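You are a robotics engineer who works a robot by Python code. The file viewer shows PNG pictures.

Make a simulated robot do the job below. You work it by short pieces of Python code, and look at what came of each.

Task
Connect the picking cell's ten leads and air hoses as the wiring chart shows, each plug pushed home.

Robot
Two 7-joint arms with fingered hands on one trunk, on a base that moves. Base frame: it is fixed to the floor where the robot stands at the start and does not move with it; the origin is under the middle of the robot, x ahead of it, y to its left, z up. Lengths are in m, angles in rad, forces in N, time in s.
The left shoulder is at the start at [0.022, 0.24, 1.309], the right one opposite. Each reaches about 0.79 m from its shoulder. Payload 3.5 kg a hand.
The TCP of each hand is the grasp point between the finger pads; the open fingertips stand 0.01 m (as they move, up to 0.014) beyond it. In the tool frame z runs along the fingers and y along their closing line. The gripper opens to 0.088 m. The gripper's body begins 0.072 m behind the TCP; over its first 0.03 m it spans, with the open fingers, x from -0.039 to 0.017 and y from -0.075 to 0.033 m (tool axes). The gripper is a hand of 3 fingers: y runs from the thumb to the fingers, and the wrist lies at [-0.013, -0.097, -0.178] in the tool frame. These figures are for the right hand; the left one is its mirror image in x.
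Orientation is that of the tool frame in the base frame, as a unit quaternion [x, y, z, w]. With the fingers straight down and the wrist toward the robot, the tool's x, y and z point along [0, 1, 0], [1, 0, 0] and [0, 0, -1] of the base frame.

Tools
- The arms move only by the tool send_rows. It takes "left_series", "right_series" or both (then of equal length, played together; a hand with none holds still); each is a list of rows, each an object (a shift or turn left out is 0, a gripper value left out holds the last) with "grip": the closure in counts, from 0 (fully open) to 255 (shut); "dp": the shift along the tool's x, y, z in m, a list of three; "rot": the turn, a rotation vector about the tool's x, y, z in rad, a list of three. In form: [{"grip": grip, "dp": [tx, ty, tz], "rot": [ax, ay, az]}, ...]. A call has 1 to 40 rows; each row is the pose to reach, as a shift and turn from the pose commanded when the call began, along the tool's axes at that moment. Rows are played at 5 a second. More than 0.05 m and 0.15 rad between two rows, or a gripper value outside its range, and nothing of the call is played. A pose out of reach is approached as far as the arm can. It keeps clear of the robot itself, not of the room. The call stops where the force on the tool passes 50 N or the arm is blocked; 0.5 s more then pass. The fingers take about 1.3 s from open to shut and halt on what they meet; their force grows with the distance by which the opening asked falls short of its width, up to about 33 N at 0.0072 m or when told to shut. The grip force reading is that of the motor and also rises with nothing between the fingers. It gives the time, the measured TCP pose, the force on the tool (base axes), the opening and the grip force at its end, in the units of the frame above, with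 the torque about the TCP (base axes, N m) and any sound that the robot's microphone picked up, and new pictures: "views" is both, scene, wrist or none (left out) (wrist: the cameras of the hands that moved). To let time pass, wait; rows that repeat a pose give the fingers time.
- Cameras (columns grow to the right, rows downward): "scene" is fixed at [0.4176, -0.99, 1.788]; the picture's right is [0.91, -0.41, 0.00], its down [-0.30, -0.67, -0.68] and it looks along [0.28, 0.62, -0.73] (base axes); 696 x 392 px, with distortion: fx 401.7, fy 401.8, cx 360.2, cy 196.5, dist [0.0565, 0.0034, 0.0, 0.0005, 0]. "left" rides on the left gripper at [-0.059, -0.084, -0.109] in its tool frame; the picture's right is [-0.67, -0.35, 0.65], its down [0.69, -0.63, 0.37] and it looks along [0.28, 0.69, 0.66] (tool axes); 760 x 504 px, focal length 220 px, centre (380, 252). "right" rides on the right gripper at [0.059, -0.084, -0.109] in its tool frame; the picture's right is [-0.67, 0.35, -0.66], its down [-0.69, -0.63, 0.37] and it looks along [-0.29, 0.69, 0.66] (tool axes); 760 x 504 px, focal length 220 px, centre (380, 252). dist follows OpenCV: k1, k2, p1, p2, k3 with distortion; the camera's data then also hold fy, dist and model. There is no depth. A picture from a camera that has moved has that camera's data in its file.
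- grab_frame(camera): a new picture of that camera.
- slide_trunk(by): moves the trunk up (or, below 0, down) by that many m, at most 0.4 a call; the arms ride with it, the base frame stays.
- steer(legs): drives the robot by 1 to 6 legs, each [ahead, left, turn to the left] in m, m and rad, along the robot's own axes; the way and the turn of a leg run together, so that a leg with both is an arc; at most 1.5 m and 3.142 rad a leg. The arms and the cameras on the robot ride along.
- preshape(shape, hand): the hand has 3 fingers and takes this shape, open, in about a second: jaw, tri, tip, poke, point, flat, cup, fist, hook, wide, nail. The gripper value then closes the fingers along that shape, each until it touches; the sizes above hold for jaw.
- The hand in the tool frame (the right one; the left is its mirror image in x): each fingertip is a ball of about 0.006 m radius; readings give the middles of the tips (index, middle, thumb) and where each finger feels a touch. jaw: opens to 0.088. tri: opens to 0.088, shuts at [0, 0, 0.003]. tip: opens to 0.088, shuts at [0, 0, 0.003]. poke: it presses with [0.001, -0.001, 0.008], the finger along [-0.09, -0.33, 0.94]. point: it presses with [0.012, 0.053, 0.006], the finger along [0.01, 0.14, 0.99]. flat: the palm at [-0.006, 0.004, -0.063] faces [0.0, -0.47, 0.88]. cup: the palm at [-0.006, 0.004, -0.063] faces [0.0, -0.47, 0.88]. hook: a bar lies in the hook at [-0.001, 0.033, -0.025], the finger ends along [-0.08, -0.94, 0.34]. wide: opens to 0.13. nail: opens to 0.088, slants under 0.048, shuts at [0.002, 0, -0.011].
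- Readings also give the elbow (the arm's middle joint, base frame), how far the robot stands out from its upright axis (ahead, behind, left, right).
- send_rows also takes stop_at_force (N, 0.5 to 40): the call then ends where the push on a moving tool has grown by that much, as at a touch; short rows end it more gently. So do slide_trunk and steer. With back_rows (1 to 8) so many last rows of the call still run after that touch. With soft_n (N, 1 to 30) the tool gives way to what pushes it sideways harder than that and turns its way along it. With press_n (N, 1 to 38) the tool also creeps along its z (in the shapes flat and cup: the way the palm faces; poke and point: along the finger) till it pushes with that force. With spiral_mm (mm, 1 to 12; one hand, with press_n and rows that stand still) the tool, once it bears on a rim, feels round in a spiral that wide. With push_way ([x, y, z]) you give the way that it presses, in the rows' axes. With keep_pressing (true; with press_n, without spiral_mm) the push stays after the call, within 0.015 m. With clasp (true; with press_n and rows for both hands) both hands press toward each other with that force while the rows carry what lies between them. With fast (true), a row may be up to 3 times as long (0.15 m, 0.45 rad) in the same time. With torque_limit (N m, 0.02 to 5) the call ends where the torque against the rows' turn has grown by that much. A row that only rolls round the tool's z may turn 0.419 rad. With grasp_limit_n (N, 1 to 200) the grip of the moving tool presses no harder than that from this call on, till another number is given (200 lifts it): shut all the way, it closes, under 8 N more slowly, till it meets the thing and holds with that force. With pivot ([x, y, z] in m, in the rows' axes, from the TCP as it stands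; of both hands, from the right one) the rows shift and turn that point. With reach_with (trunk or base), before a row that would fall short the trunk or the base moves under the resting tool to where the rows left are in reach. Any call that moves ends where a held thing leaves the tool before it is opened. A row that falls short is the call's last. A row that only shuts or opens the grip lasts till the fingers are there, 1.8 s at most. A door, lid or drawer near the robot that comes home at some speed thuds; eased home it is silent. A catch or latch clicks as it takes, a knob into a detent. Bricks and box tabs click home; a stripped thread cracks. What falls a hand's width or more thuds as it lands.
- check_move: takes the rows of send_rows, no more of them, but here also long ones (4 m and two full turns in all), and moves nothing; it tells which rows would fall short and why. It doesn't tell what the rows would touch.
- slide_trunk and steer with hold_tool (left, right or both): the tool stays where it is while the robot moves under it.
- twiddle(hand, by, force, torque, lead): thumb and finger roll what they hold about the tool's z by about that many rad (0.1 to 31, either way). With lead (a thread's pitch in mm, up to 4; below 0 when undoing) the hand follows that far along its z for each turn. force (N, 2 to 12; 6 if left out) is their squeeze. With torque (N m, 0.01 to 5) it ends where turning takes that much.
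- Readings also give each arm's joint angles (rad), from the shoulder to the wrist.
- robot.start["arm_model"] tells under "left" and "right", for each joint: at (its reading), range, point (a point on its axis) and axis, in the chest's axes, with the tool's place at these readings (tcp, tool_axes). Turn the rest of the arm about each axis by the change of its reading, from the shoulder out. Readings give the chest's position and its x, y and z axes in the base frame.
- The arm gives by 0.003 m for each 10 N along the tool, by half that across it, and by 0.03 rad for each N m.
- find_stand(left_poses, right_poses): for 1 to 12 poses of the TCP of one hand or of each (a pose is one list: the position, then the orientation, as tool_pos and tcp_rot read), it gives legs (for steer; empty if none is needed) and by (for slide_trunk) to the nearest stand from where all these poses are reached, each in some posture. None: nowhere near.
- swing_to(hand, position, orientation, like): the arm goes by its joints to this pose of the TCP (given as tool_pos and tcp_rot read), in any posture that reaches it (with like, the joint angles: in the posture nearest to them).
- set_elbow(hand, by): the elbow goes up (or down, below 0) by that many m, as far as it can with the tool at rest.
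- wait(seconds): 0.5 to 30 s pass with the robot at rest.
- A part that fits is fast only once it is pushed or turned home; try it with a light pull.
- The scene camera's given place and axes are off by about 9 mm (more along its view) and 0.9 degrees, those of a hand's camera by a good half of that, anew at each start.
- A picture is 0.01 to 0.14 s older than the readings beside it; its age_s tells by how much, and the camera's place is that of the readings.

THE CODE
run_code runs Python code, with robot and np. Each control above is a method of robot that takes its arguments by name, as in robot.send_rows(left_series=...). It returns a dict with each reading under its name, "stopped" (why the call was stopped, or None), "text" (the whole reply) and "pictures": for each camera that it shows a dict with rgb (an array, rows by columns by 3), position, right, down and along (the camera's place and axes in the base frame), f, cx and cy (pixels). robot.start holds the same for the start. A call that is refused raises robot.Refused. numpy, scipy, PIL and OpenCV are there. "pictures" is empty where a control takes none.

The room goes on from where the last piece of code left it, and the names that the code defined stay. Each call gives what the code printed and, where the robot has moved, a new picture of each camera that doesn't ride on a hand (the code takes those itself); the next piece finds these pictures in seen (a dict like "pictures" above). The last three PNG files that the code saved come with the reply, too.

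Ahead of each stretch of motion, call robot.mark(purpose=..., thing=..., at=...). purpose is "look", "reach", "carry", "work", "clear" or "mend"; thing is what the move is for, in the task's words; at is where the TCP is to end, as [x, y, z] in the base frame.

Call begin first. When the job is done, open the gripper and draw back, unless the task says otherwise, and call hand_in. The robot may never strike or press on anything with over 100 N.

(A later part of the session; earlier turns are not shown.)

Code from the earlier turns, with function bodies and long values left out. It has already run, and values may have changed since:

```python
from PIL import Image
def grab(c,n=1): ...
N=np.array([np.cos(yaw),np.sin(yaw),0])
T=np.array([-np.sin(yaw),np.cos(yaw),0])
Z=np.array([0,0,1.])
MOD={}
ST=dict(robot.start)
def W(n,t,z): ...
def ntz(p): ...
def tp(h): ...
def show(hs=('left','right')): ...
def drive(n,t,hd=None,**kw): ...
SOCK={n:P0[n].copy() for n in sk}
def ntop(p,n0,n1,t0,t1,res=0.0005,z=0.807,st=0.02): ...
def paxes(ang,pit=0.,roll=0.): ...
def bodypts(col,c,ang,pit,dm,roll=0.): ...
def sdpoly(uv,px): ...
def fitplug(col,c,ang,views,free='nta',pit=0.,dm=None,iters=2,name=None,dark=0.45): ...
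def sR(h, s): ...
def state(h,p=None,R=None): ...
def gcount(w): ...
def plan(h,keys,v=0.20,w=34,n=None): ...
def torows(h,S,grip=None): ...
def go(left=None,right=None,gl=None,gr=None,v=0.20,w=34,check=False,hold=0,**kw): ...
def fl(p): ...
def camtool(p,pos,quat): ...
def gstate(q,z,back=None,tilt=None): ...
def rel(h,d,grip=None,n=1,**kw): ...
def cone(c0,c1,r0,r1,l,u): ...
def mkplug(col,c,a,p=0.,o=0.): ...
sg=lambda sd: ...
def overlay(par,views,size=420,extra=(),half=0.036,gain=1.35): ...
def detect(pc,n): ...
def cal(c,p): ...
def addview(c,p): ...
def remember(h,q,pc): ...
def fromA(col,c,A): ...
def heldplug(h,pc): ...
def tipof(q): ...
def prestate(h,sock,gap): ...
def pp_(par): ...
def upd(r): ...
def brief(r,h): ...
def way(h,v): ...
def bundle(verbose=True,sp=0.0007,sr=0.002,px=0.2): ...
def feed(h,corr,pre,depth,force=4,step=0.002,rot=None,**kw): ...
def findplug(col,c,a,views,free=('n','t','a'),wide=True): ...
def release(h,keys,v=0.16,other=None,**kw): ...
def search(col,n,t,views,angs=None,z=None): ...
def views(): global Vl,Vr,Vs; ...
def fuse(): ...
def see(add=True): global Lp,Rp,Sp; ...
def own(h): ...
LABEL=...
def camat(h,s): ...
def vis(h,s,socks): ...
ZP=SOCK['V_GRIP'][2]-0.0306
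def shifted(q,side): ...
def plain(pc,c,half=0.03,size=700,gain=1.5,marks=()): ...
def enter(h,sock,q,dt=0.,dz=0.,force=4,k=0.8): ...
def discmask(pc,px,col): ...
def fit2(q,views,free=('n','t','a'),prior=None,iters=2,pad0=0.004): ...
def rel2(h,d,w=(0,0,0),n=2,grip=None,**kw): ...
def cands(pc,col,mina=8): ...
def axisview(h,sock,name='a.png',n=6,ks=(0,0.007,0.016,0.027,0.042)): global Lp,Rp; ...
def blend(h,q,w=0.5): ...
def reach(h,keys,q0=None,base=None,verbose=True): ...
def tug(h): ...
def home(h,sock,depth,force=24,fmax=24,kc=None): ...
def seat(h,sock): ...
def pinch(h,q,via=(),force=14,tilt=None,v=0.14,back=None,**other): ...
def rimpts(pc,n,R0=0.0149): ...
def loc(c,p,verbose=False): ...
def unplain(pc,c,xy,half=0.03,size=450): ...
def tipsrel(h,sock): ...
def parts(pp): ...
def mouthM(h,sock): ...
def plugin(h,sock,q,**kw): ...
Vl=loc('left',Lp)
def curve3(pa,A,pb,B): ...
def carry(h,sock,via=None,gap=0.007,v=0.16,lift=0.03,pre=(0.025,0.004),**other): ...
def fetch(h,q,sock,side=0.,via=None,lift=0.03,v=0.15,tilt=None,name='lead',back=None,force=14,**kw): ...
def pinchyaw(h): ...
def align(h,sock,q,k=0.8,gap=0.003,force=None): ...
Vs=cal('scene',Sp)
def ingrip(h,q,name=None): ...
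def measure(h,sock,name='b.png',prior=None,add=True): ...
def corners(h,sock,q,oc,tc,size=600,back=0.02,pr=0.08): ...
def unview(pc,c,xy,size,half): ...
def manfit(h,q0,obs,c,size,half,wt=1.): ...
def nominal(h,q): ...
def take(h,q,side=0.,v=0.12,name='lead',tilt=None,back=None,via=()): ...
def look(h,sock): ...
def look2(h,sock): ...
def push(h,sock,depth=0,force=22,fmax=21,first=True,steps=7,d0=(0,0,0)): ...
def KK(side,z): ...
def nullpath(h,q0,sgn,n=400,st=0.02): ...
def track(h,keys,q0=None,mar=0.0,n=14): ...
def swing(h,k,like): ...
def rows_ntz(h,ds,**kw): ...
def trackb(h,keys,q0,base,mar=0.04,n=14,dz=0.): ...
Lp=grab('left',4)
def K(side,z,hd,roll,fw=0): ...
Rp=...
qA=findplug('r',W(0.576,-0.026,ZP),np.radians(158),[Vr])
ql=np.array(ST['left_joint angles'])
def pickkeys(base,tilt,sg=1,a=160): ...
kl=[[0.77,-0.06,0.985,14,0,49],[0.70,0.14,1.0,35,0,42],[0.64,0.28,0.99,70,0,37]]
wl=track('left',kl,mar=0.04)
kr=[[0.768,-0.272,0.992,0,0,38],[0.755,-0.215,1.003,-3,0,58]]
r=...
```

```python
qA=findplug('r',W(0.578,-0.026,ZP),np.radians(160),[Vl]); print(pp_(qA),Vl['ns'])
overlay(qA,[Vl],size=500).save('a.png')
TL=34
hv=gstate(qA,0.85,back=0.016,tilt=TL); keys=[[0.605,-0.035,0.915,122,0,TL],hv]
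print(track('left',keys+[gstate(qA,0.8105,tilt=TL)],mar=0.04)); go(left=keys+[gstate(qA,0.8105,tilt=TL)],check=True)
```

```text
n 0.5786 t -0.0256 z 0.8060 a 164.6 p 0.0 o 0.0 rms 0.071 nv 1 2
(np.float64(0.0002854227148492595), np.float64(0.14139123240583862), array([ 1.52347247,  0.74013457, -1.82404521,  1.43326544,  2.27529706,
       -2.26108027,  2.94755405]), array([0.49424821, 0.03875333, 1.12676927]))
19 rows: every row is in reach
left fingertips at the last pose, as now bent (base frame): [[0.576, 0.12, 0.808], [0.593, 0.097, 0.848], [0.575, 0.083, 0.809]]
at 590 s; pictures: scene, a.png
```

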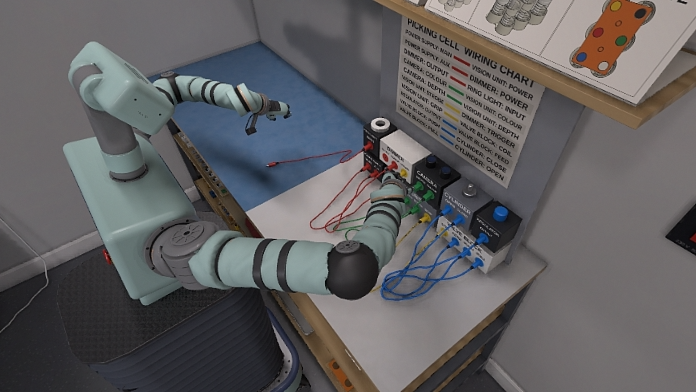

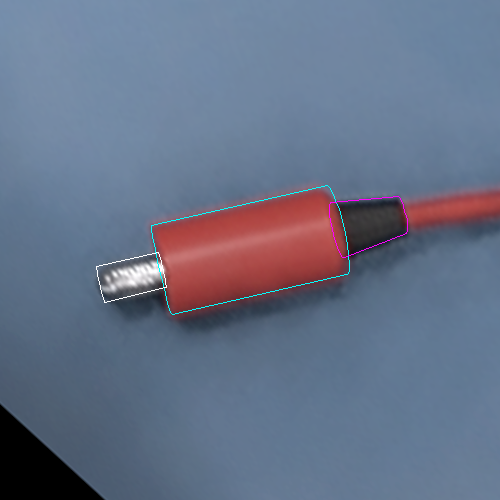

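```python
h='left'
robot.mark(purpose='reach',thing='last red plug',at=fl(qA['c']))
r=go(left=keys,v=0.16,w=34,hold=1); print(r['stopped'],[ (k,v) for k,v in r.items() if 'out of reach' in k]); show(); print(state('left').round(3),np.round(hv,3))
see(); qA2=findplug('r',qA['c'],qA['a'],[Vl]); print(pp_(qA2),Vl['ns'])
overlay(qA2,[Vl],size=500).save('a.png'); Image.fromarray(Lp['rgb']).save('b.png')
```

```text
None []
left ntz [ 0.5945 -0.0291  0.8494] F [-0.4 -0.7 -0.2] w 0.0244 gf 0.0 elb [0.5  0.03 1.18] q [ 1.7   0.74 -1.99  1.47  2.36 -2.15  2.86]
right ntz [ 0.7499 -0.5301  1.0032] F [-1.  -0.4 -0.6] w 0.0256 gf 0.1 elb [ 0.38 -0.77  1.23] q [ 1.73  1.38 -1.84  1.84 -0.14 -0.06  0.72]
base [ 0.134 -0.298] 12.7 chest z 1.1491 t 593.7 stopped None
[  0.594  -0.029   0.849 164.615   0.148  34.075] [  0.594  -0.03    0.85  164.63    0.     34.   ]
n 0.5761 t -0.0237 z 0.8060 a 164.7 p 0.0 o 0.0 rms 0.166 nv 1 0
at 594 s; pictures: scene, a.png, b.png
```

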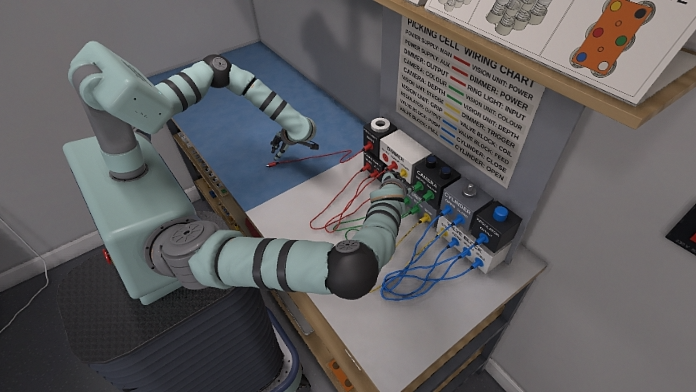

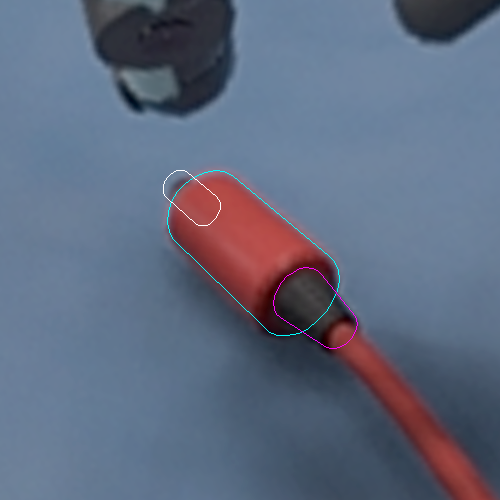

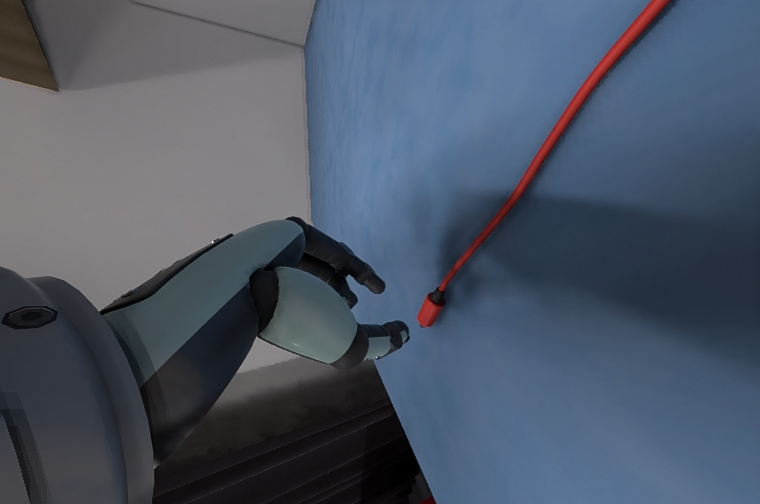

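```python
qP=mkplug('r',0.65*qA['c']+0.35*qA2['c'],qA['a']); ok=take('left',qP,name='last red',tilt=TL); show()
```

```text
down [  0.5845  -0.0276   0.8101 164.6147   0.1485  34.0754] [ 0.  -0.4 -0.7] None
pressed 0.8109 [ 0.2  0.7 -0.1] None
shut 6.0 [[-0.0006, 0.0088, 0.003], [-0.0004, -0.011, 0.0022]] [[-0.0006, 0.0076, 0.0043], None, [0.0001, -0.0068, 0.0034]] None
fit rejected n 0.5804 t -0.0267 z 0.8060 a 161.4 p 0.0 o 0.0 rms 0.243 nv 1
True  [ 0.0032 -0.0011  0.0073]
left ntz [ 0.5841 -0.0271  0.8103] F [ 0.4 -0.2  1.2] w 0.0097 gf 6.0 elb [0.5  0.02 1.15] q [ 1.62  0.71 -1.99  1.44  2.28 -2.08  2.85]
right ntz [ 0.7494 -0.5306  1.003 ] F [0.6 0.1 0.5] w 0.0256 gf 0.1 elb [ 0.38 -0.77  1.23] q [ 1.73  1.38 -1.84  1.84 -0.14 -0.06  0.72]
base [ 0.134 -0.298] 12.7 chest z 1.1491 t 597.2 stopped None
at 597 s; pictures: scene, a.png
```

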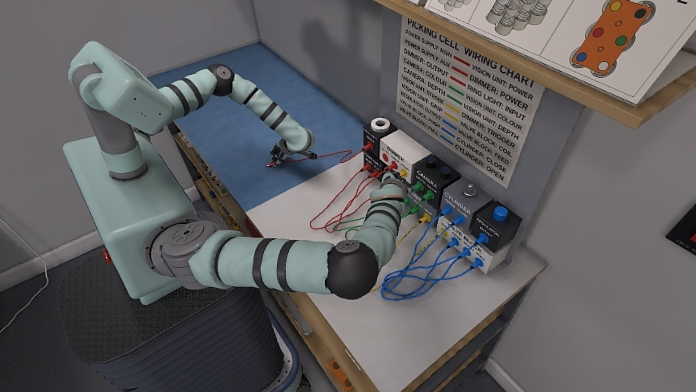

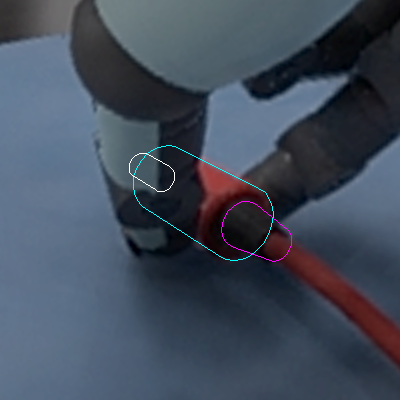

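```python
o,t=own(h); q0=heldplug(h,o); c=q0['c']
P,R=tp(h); ft=np.array(ST[h+'_fingertips']); tips=[P+R@ft[0],P+R@ft[2]]
print([ntz(x).round(4) for x in tips], ntz(c).round(4))
Image.fromarray(plain(o,c,size=800,half=0.036,gain=2.0,marks=tips)).save('a.png')
```

```text
[array([ 0.5853, -0.0183,  0.8075]), array([ 0.5803, -0.0375,  0.8083])] [ 0.5773 -0.0264  0.806 ]
at 597 s; pictures: a.png
```

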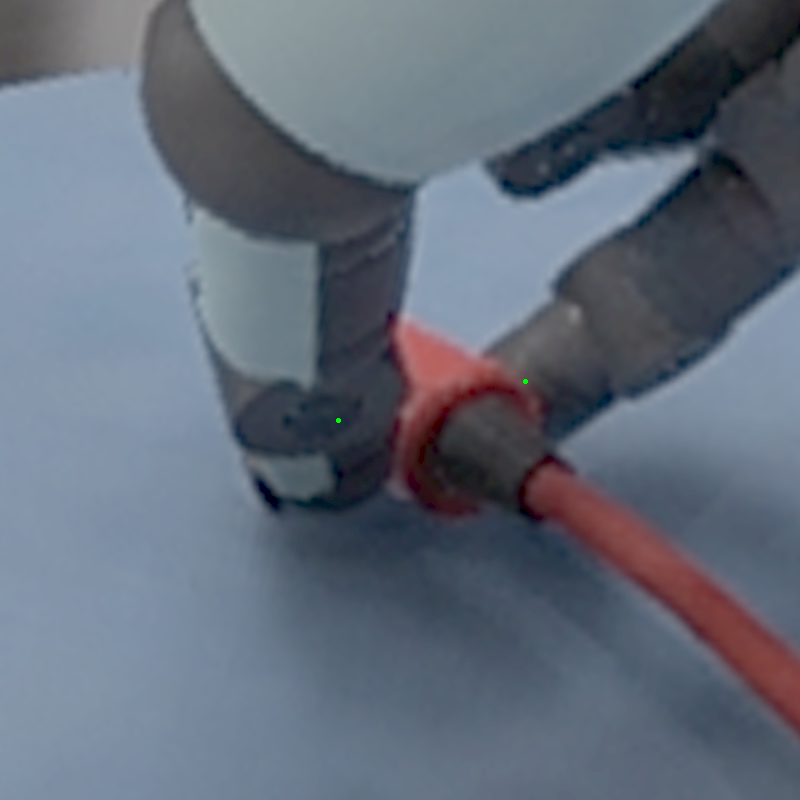

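```python
mid=(tips[0]+tips[1])/2; l=tips[0]-tips[1]; l[2]=0; l/=np.linalg.norm(l); ax=np.cross(l,Z); 
for xy in ((470,447),(548,490)):
    o_,r_=unview(o,c,xy,800,0.036); s_=((mid-o_)@l)/(r_@l); X=o_+s_*r_; print(ntz(X).round(4),'along',round(1000*(X-mid)@ax,1),'dz',round(1000*(X-mid)[2],1))
print(ST.get('left_touch'),ST['left_gripper_force'])
```

```text
[ 0.5878 -0.0292  0.8054] along 5.2 dz -2.5
[ 0.5981 -0.0319  0.8055] along 15.9 dz -2.4
[[-0.0006, 0.0076, 0.0043], None, [0.0001, -0.0068, 0.0034]] 6.0
at 597 s; pictures: none, as the robot has not moved
```

```python
robot.mark(purpose='reach',thing='last red plug',at=fl(tp(h)[0]-0.002*Z))
R=tp(h)[1]; g=int(gcount(0.018)); print(g)
dz=[float(x) for x in R.T@(-0.0021*Z)]
r=upd(robot.send_rows(left_series=[{'grip':g},{'grip':g,'dp':dz},{'grip':g,'dp':dz},{'grip':255,'dp':dz},{'grip':255,'dp':dz},{'grip':255,'dp':dz}],grasp_limit_n=14))
show(); print(ST['left_fingertips'][::2],ST.get('left_touch'),r['stopped'],r.get('heard'))
see(add=False); o,t=own(h); P,R=tp(h); ft=np.array(ST[h+'_fingertips']); tips=[P+R@ft[0],P+R@ft[2]]; print([ntz(x).round(4) for x in tips])
Image.fromarray(plain(o,c,size=800,half=0.036,gain=2.0,marks=tips)).save('a.png')
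```

```text
203
left ntz [ 0.584  -0.0263  0.8125] F [ 0.   2.5 10. ] w 0.0062 gf 13.6 elb [0.5  0.02 1.15] q [ 1.62  0.71 -2.    1.43  2.28 -2.08  2.85]
right ntz [ 0.7486 -0.5297  1.0046] F [ 0.4  0.  -0.4] w 0.0256 gf 0.1 elb [ 0.38 -0.77  1.23] q [ 1.72  1.38 -1.84  1.84 -0.14 -0.06  0.72]
base [ 0.134 -0.298] 12.7 chest z 1.1486 t 599.5 stopped None
[[-0.002, 0.0112, 0.0042], [0.0009, -0.0086, 0.002]] [[-0.0033, 0.0099, 0.0068], None, [-0.0002, -0.0054, 0.0038]] None None
[array([ 0.5854, -0.015 ,  0.8078]), array([ 0.579 , -0.0338,  0.8111])]
at 599 s; pictures: scene, a.png
```

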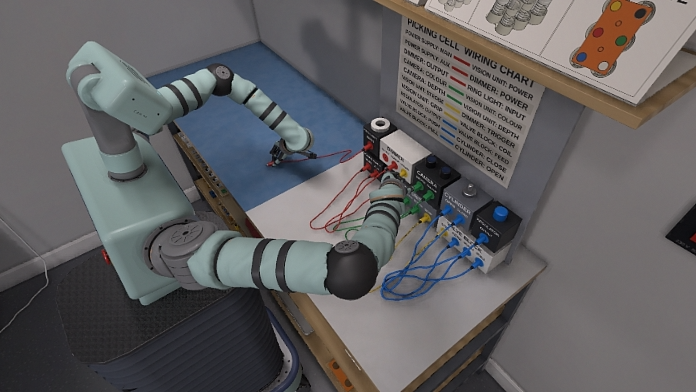

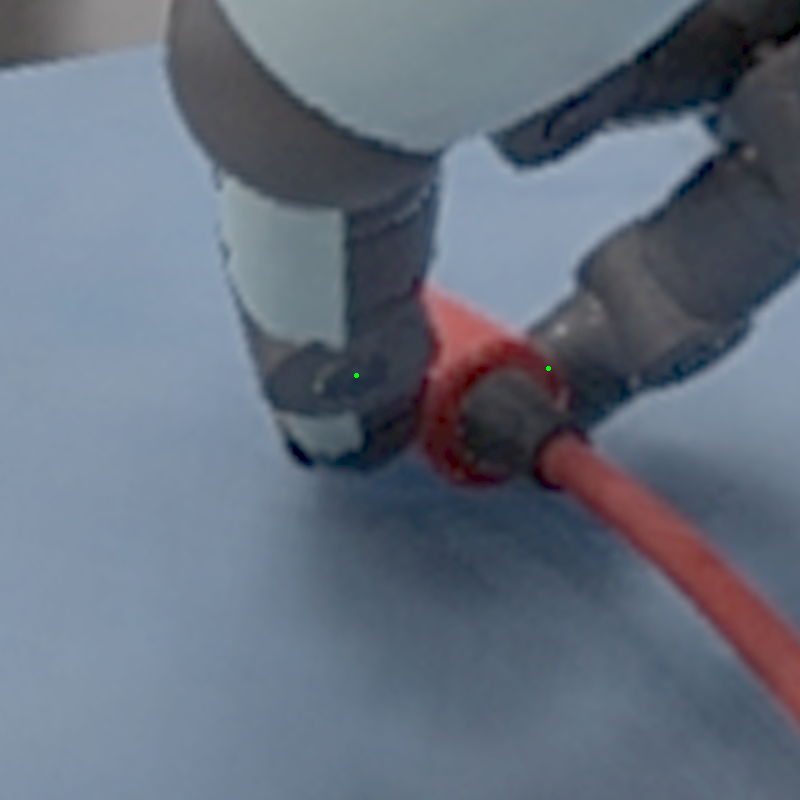

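```python
sock='D_OUT'
robot.mark(purpose='carry',thing='last red plug to '+LABEL[sock],at=fl(SOCK[sock]-0.038*N))
r=rel(h,[0,0,0.024],n=3); show(); print(ST['left_fingertips'][::2],ST.get('left_touch'),r['stopped'],r.get('heard'))
see(add=False); o,t=own(h); P,R=tp(h); ft=np.array(ST[h+'_fingertips']); tips=[P+R@ft[0],P+R@ft[2]]; print([ntz(x).round(4) for x in tips])
q0=heldplug(h,o); c=q0['c']
Image.fromarray(plain(o,c,size=800,half=0.036,gain=2.0,marks=tips)).save('a.png')
```

```text
left ntz [ 0.585  -0.0273  0.8321] F [ 0.1  0.6 -1.1] w 0.0048 gf 6.5 elb [0.5  0.03 1.17] q [ 1.68  0.74 -2.    1.48  2.32 -2.1   2.86]
right ntz [ 0.751  -0.5299  1.0037] F [0.1 1.4 0. ] w 0.0256 gf 0.0 elb [ 0.39 -0.77  1.23] q [ 1.73  1.38 -1.84  1.84 -0.14 -0.06  0.72]
base [ 0.134 -0.298] 12.7 chest z 1.1485 t 600.5 stopped None
[[-0.0009, 0.0108, 0.0036], [0.0002, -0.0104, 0.0033]] [[0.0, 0.0079, 0.0042], None, [-0.0017, -0.0063, 0.0033]] None None
[array([ 0.5858, -0.0155,  0.8285]), array([ 0.5795, -0.0357,  0.8294])]
at 601 s; pictures: scene, a.png
```

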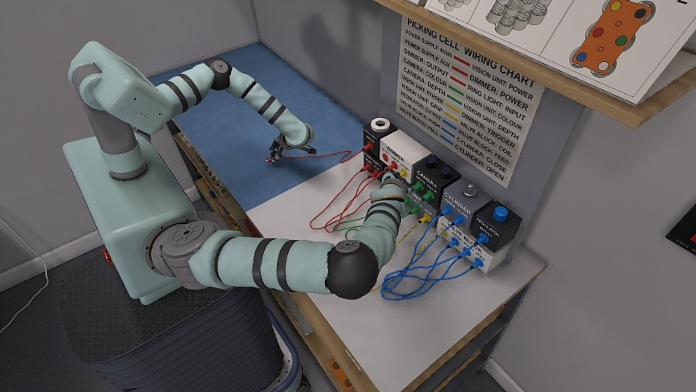

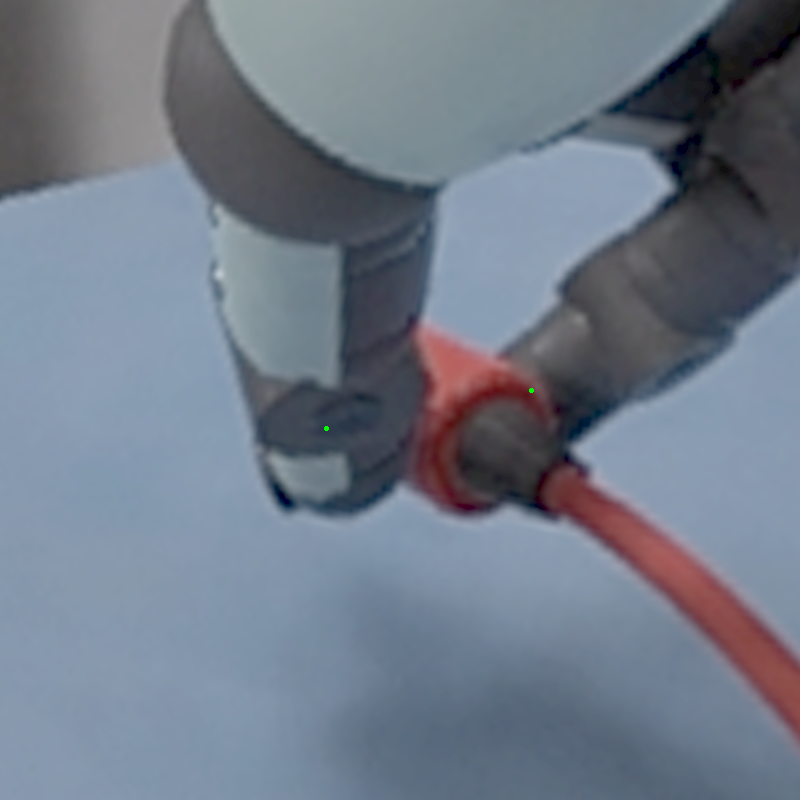

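```python
qn=manfit(h,q0,[(o,-0.013,(487,446)),(o,-0.0228,(564,490))],c,800,0.036); print(pp_(qn),pp_(q0))
s1=prestate(h,sock,0.011); print(s1.round(4))
via=[[0.592,-0.065,0.875,143,0,34],[0.62,-0.165,0.93,95,0,34],[0.675,-0.285,0.957,46,0,34],[0.735,-0.348,0.952,11,0,34]]
print(track('left',via+[s1,[0.807,-0.3575,0.94,0,0,22]],mar=0.04))
ob=[0.758,-0.51,0.995,-3,0,60]; print(vis('right',np.array(ob),['D_OUT']),vis('right',state('right'),['D_OUT']))
k2=s1.copy();k2[0]-=0.016;k2[2]+=0.002
go(left=via+[k2,s1],check=True,v=0.11,w=30)
```

```text
[-0. -0.  0. -0. -0. -0.  0.]
n 0.5773 t -0.0245 z 0.8286 a 168.1 p 2.4 o 0.0 rms 0.000 nv  n 0.5780 t -0.0247 z 0.8283 a 164.6 p -0.1 o -0.0 rms 0.000 nv 
[ 0.7818 -0.3586  0.9405 -0.     -0.0073 33.9223]
(np.float64(0.0002821247352428043), np.float64(0.10536528069691165), array([ 1.60790245,  0.26711128, -1.20012938,  0.61901987,  2.10289045,
       -1.01914849, -0.91758984]), array([ 0.50922922, -0.10766277,  1.12786686]))
['D_OUT: px(367,201) margin 39 dist 0.30 ang 53'] ['D_OUT: px(367,197) margin 41 dist 0.32 ang 55']
31 rows: every row is in reach
left fingertips at the last pose, as now bent (base frame): [[0.847, -0.19, 0.935], [0.822, -0.183, 0.984], [0.842, -0.17, 0.937]]
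at 601 s; pictures: scene
```

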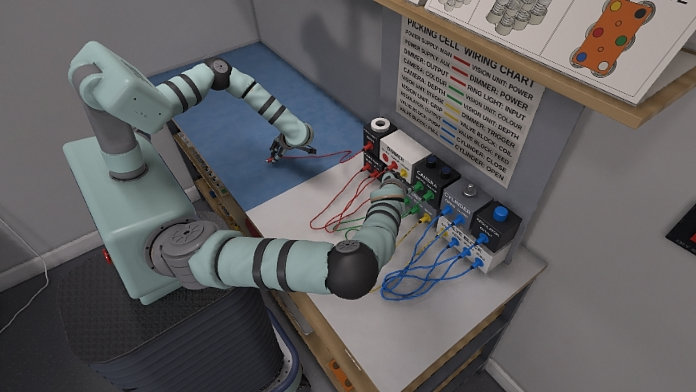

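```python
remember(h,mkplug('r',qn['c'],np.radians(166),np.radians(1)),o)
s1=prestate(h,sock,0.011); k2=s1.copy();k2[0]-=0.016;k2[2]+=0.002
r=go(left=via+[k2,s1],v=0.11,w=30,hold=1); print(state(h).round(4),ST[h+'_fingertips'][::2],r['stopped'],r.get('heard')); show()
q=look(h,sock); o,t=own(h); c=q['c']
Image.fromarray(np.hstack([plain(o,c,size=700,half=0.036,gain=1.5),plain(t,c,size=700,half=0.036,gain=1.6)])).save('a.png')
```

```text
[ 0.783  -0.3575  0.9375 -0.9595 -0.0148 32.3483] [[0.0007, 0.0109, 0.0041], [-0.0006, -0.0099, 0.0021]] None None
left ntz [ 0.783  -0.3575  0.9375] F [ 0.3  0.1 -0.7] w 0.0048 gf 6.0 elb [ 0.51 -0.04  1.13] q [ 1.58  0.48 -1.35  1.12  1.74 -0.72 -0.65]
right ntz [ 0.751  -0.5303  1.0034] F [ 0.1  0.2 -0.5] w 0.0256 gf 0.0 elb [ 0.39 -0.77  1.23] q [ 1.73  1.38 -1.84  1.84 -0.14 -0.06  0.72]
base [ 0.134 -0.298] 12.7 chest z 1.1484 t 607.7 stopped None
pred n 0.7900 t -0.3578 z 0.9343 a 0.5 p -0.4 o 0.1 rms 0.000 nv  tip [-9.6 -0.1 -2.1] ns 10 14 pinch yaw 5.0
fit  n 0.7904 t -0.3603 z 0.9338 a 0.7 p 8.7 o 0.1 rms 0.189 nv 2 tip [-9.4 -2.5  0.9]
[[-35.1 -11.8  -1.6]
 [-37.    9.1  -0.7]]
at 608 s; pictures: scene, b.png, a.png
```

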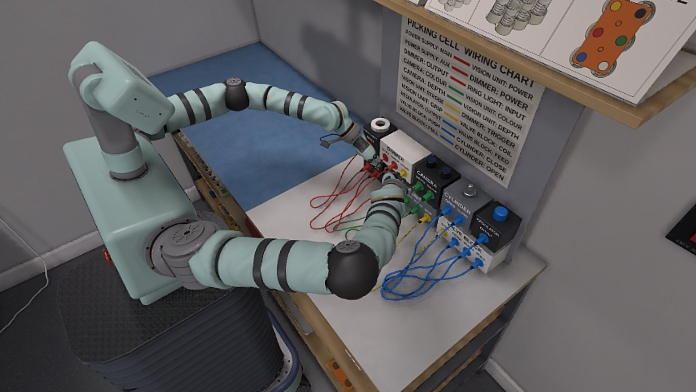

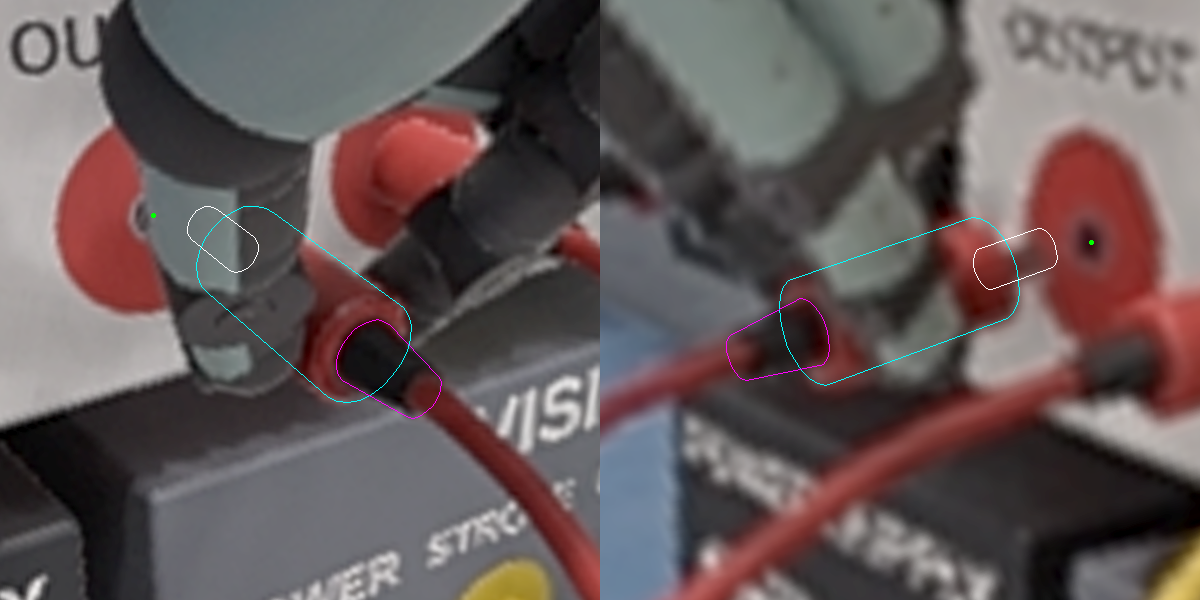

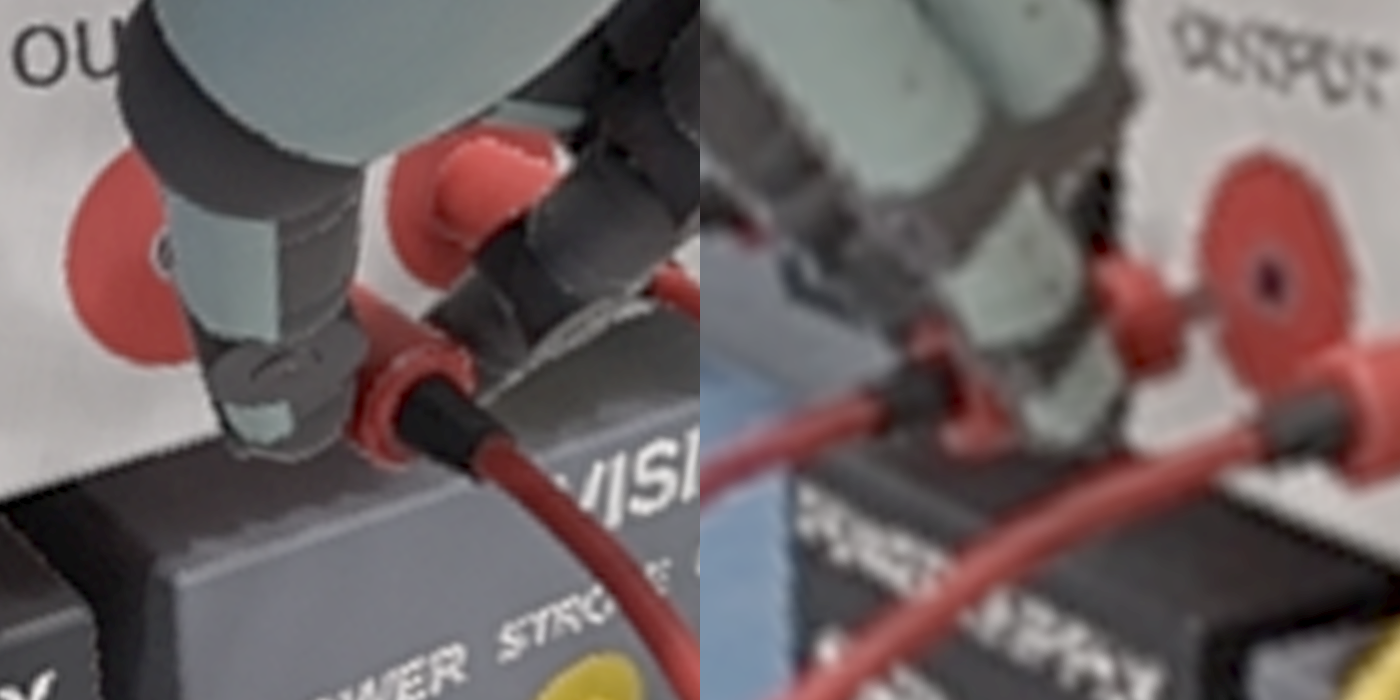

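```python
qm=manfit(h,q,[(o,-0.0228,(490,452)),(o,-0.013,(416,404)),(t,0.022,(512,299)),(t,0.013,(452,316)),(t,-0.013,(255,388)),(t,-0.0228,(185,406))],c,700,0.036)
print(pp_(qm),(1000*ntz(tipof(qm)-SOCK[sock])).round(1)); overlay(qm,[o,t],size=600,extra=[SOCK[sock]],half=0.036).save('b.png')
```

```text
[ 0.3  0.3  0.3  0.   0.2 -0.1 -0.1  0.1  0.2 -0.3  0.1 -0.3  0.3  0.
  0.4 -0.5  0.  -0.4  0.7]
n 0.7921 t -0.3588 z 0.9332 a 6.1 p 5.7 o 0.0 rms 0.292 nv  [-7.7  1.  -0.8]
at 608 s; pictures: b.png
```

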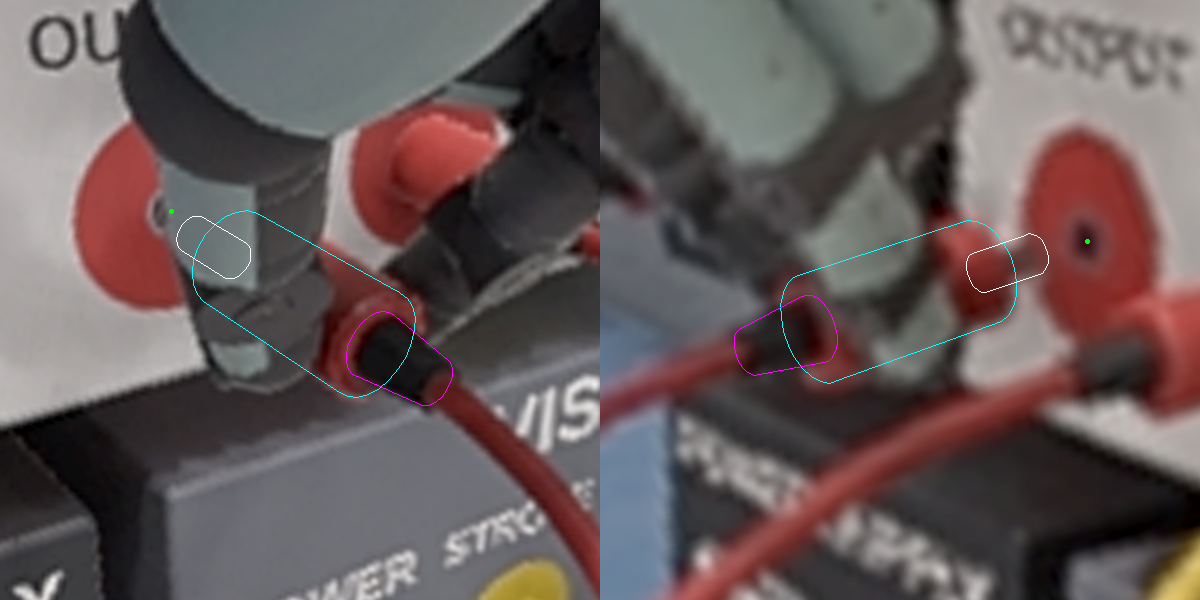

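```python
q2,dep=enter(h,sock,qm,dt=0.0003); q3=look2(h,sock); show()
o,t=own(h); c=q3['c']; mk=[SOCK[sock]-k*N for k in (0,0.006,0.032,0.042)]
Image.fromarray(np.hstack([plain(o,c,size=700,half=0.036,gain=1.5,marks=mk),plain(t,c,size=700,half=0.036,gain=1.6,marks=mk)])).save('a.png')
```

```text
fed [ 0.9 -0.2  0.4] stopped in row 7 (le None
pred n 0.8013 t -0.3576 z 0.9364 a 0.8 p 1.2 o 0.4 rms 0.000 nv  tip [1.8 0.2 0.6] ns 11 14 pinch yaw -19.5
fit  n 0.7994 t -0.3599 z 0.9377 a -19.2 p 1.7 o 0.4 rms 0.201 nv 2 tip [-1.4 -9.5  2.1]
pred n 0.8012 t -0.3576 z 0.9365 a 0.8 p 1.3 o 0.4 rms 0.000 nv  [1.7 0.2 0.8] [[-30.2  -9.6   0.4]
 [-23.4   9.6   4.9]]
left ntz [ 0.7937 -0.3567  0.9416] F [ 0.9 -0.2  0.4] w 0.0067 gf 10.9 elb [ 0.51 -0.07  1.13] q [ 1.56  0.4  -1.21  0.9   2.01 -0.92 -0.94]
right ntz [ 0.7497 -0.531   1.003 ] F [ 0.3 -0.5 -0.5] w 0.0256 gf 0.0 elb [ 0.39 -0.77  1.23] q [ 1.73  1.38 -1.84  1.84 -0.14 -0.06  0.72]
base [ 0.134 -0.298] 12.7 chest z 1.1484 t 609.7 stopped stopped in row 7 (left hand): the force on the tool changed by as much as was asked; the commanded pose now lies on the row's line, as far along as the tool got
at 610 s; pictures: scene, b.png, a.png
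```

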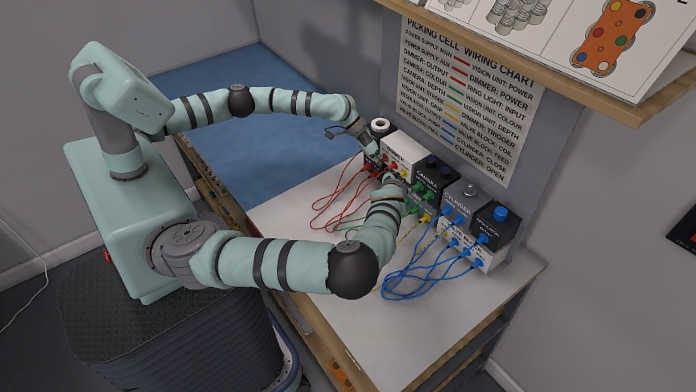

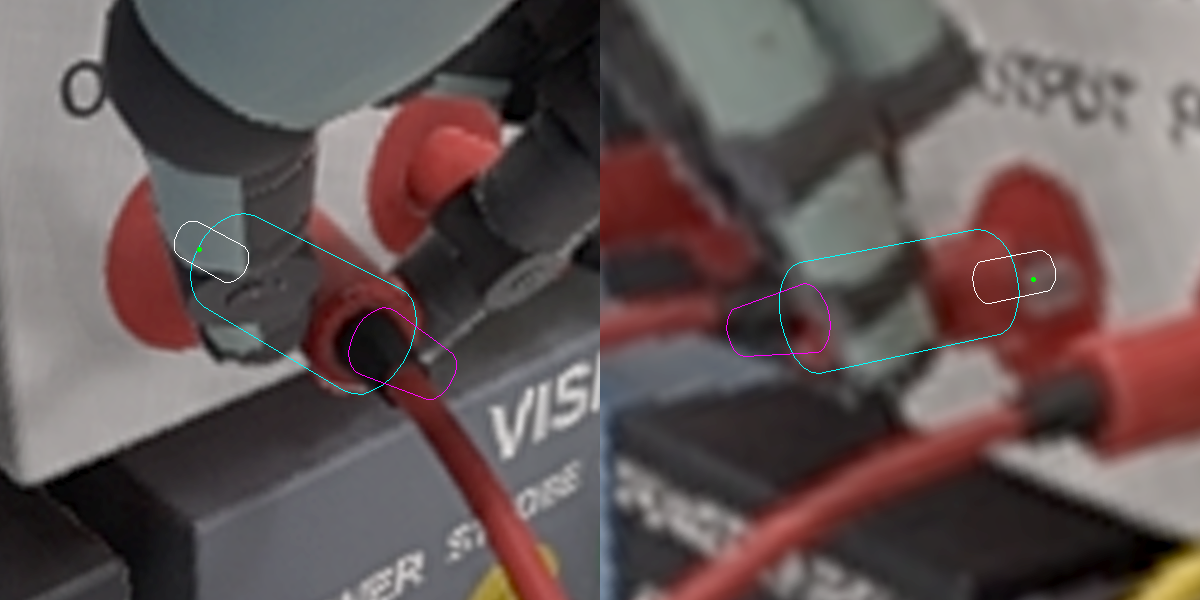

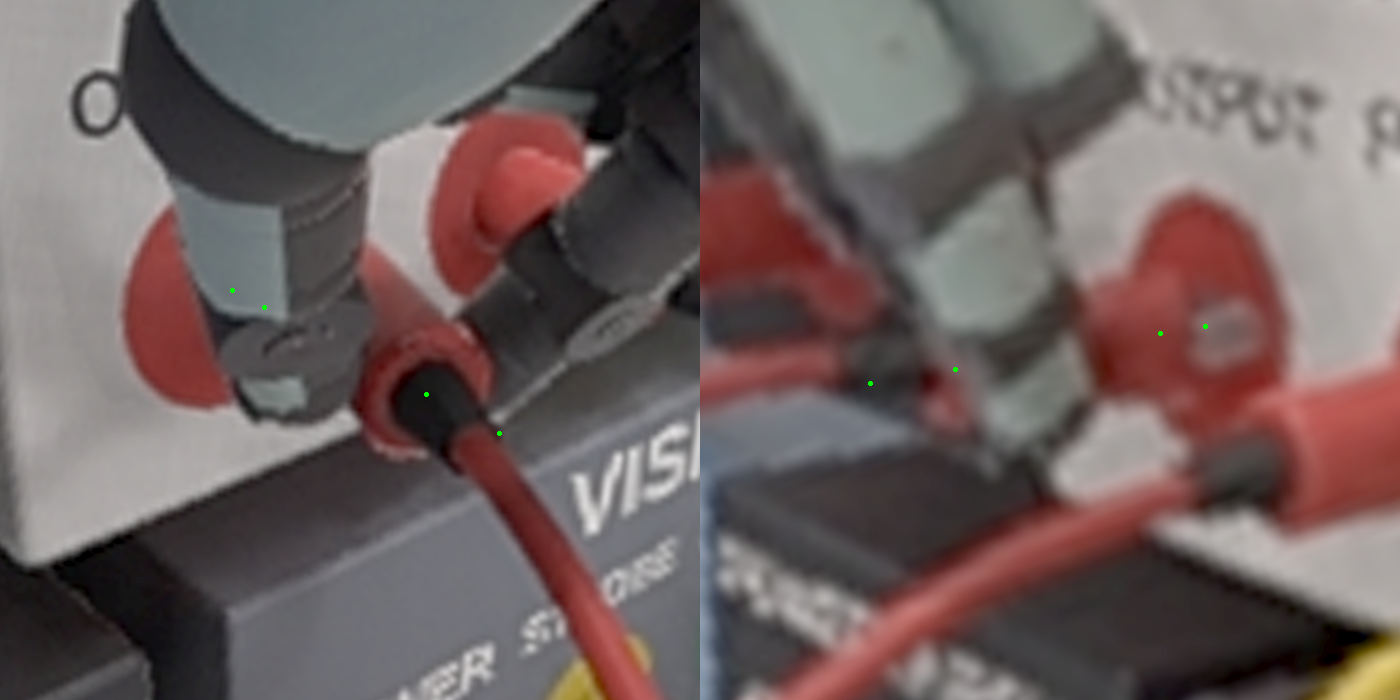

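```python
robot.mark(purpose='mend',thing='last red plug at '+LABEL[sock],at=fl(tp(h)[0]-0.006*N))
print(ST['left_fingertips'][::2],ST.get('left_touch'))
r=rel(h,[-0.006,0,0],n=2); print(ST['left_fingertips'][::2],ST.get('left_touch'),ST['left_gripper_force']); q3=look2(h,sock); print(np.degrees(pinchyaw(h)))
o,t=own(h); c=q3['c']; mk=[SOCK[sock]]
Image.fromarray(np.hstack([plain(o,c,size=700,half=0.036,gain=1.5,marks=mk),plain(t,c,size=700,half=0.036,gain=1.6,marks=mk)])).save('a.png')
```

```text
[[-0.0035, 0.0106, 0.0039], [0.0028, -0.0092, 0.002]] [[-0.0018, 0.008, 0.0035], None, [0.002, -0.0054, 0.0021]]
[[-0.001, 0.0113, 0.004], [0.0013, -0.0104, 0.0029]] [[0.0002, 0.0079, 0.0038], None, [0.0007, -0.0061, 0.0032]] 6.1
pred n 0.7952 t -0.3581 z 0.9371 a 0.9 p 1.2 o 0.4 rms 0.000 nv  [-4.4 -0.2  1.4] [[-34.2 -11.1   2. ]
 [-30.3  10.4   4. ]]
-10.094354286546565
at 611 s; pictures: scene, b.png, a.png
```

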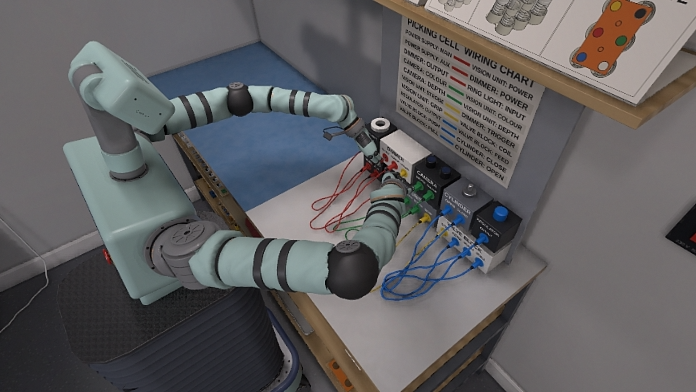

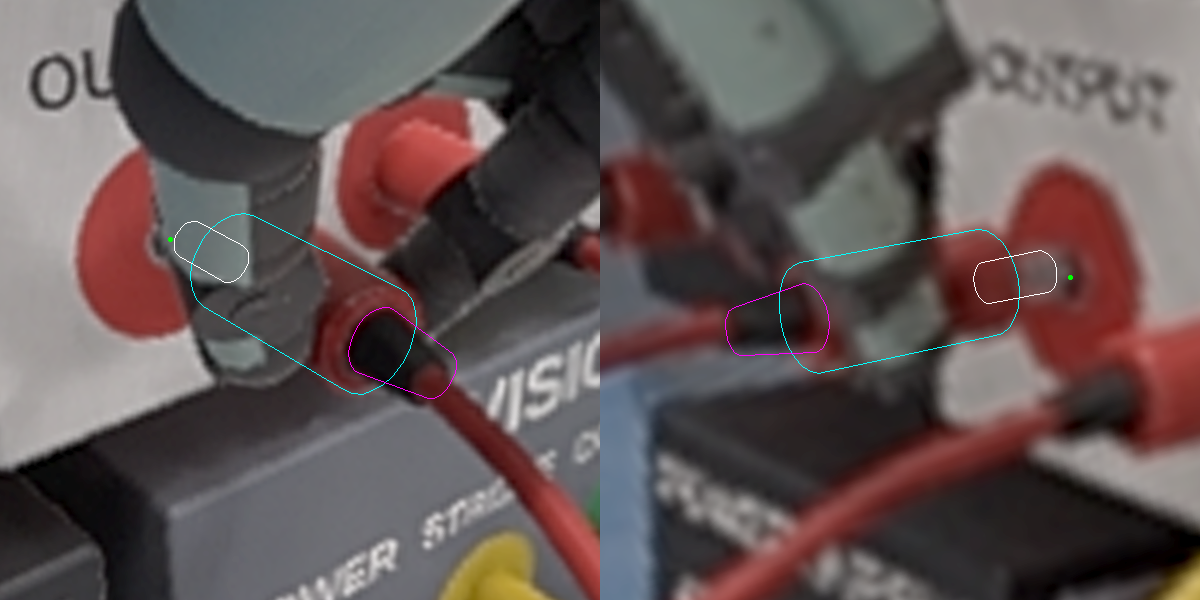

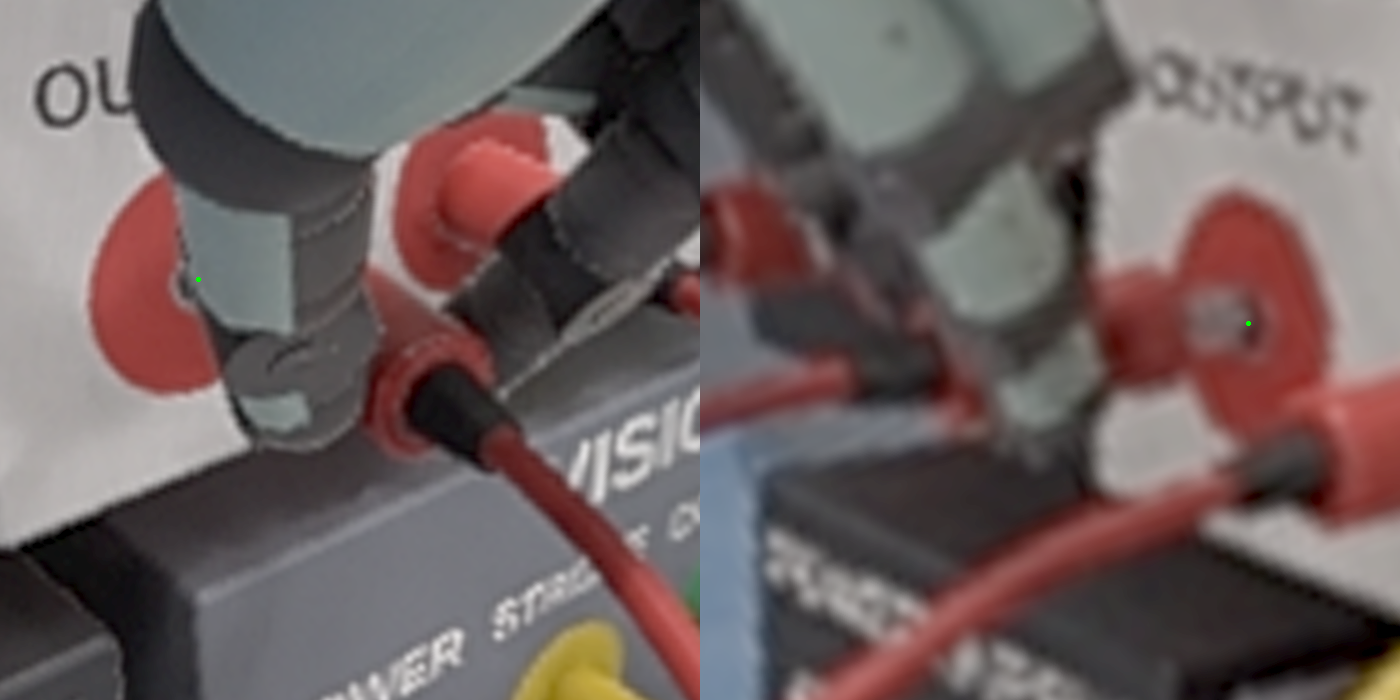

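```python
Lp,Rp=grab('left',6),grab('right',6); views(); fuse(); o,t=own(h)
Image.fromarray(np.hstack([plain(o,c,size=900,half=0.030,gain=1.7,marks=[SOCK[sock]]),plain(t,c,size=900,half=0.030,gain=1.6,marks=[SOCK[sock]])])).save('a.png')
for a0 in (0,-5,-10):
    qq=mkplug('r',q3['c']-0.0005*T,np.radians(a0),np.radians(2)); qf=fit2(qq,[o,t],free=('n','t','z','a','p'),prior=dict(n=.003,t=.003,z=.003,a=.15,p=.15),iters=4); print(a0,pp_(qf),(1000*ntz(tipof(qf)-SOCK[sock])).round(1))
overlay(qf,[o,t],size=600,extra=[SOCK[sock]],half=0.036).save('b.png')
```

```text
0 n 0.7937 t -0.3595 z 0.9384 a -9.5 p 4.2 o 0.0 rms 0.155 nv 2 [-6.2 -5.6  3.8]
-5 n 0.7937 t -0.3595 z 0.9384 a -9.5 p 4.2 o 0.0 rms 0.155 nv 2 [-6.2 -5.6  3.8]
-10 n 0.7937 t -0.3595 z 0.9384 a -9.5 p 4.2 o 0.0 rms 0.155 nv 2 [-6.2 -5.6  3.8]
at 611 s; pictures: a.png, b.png
```

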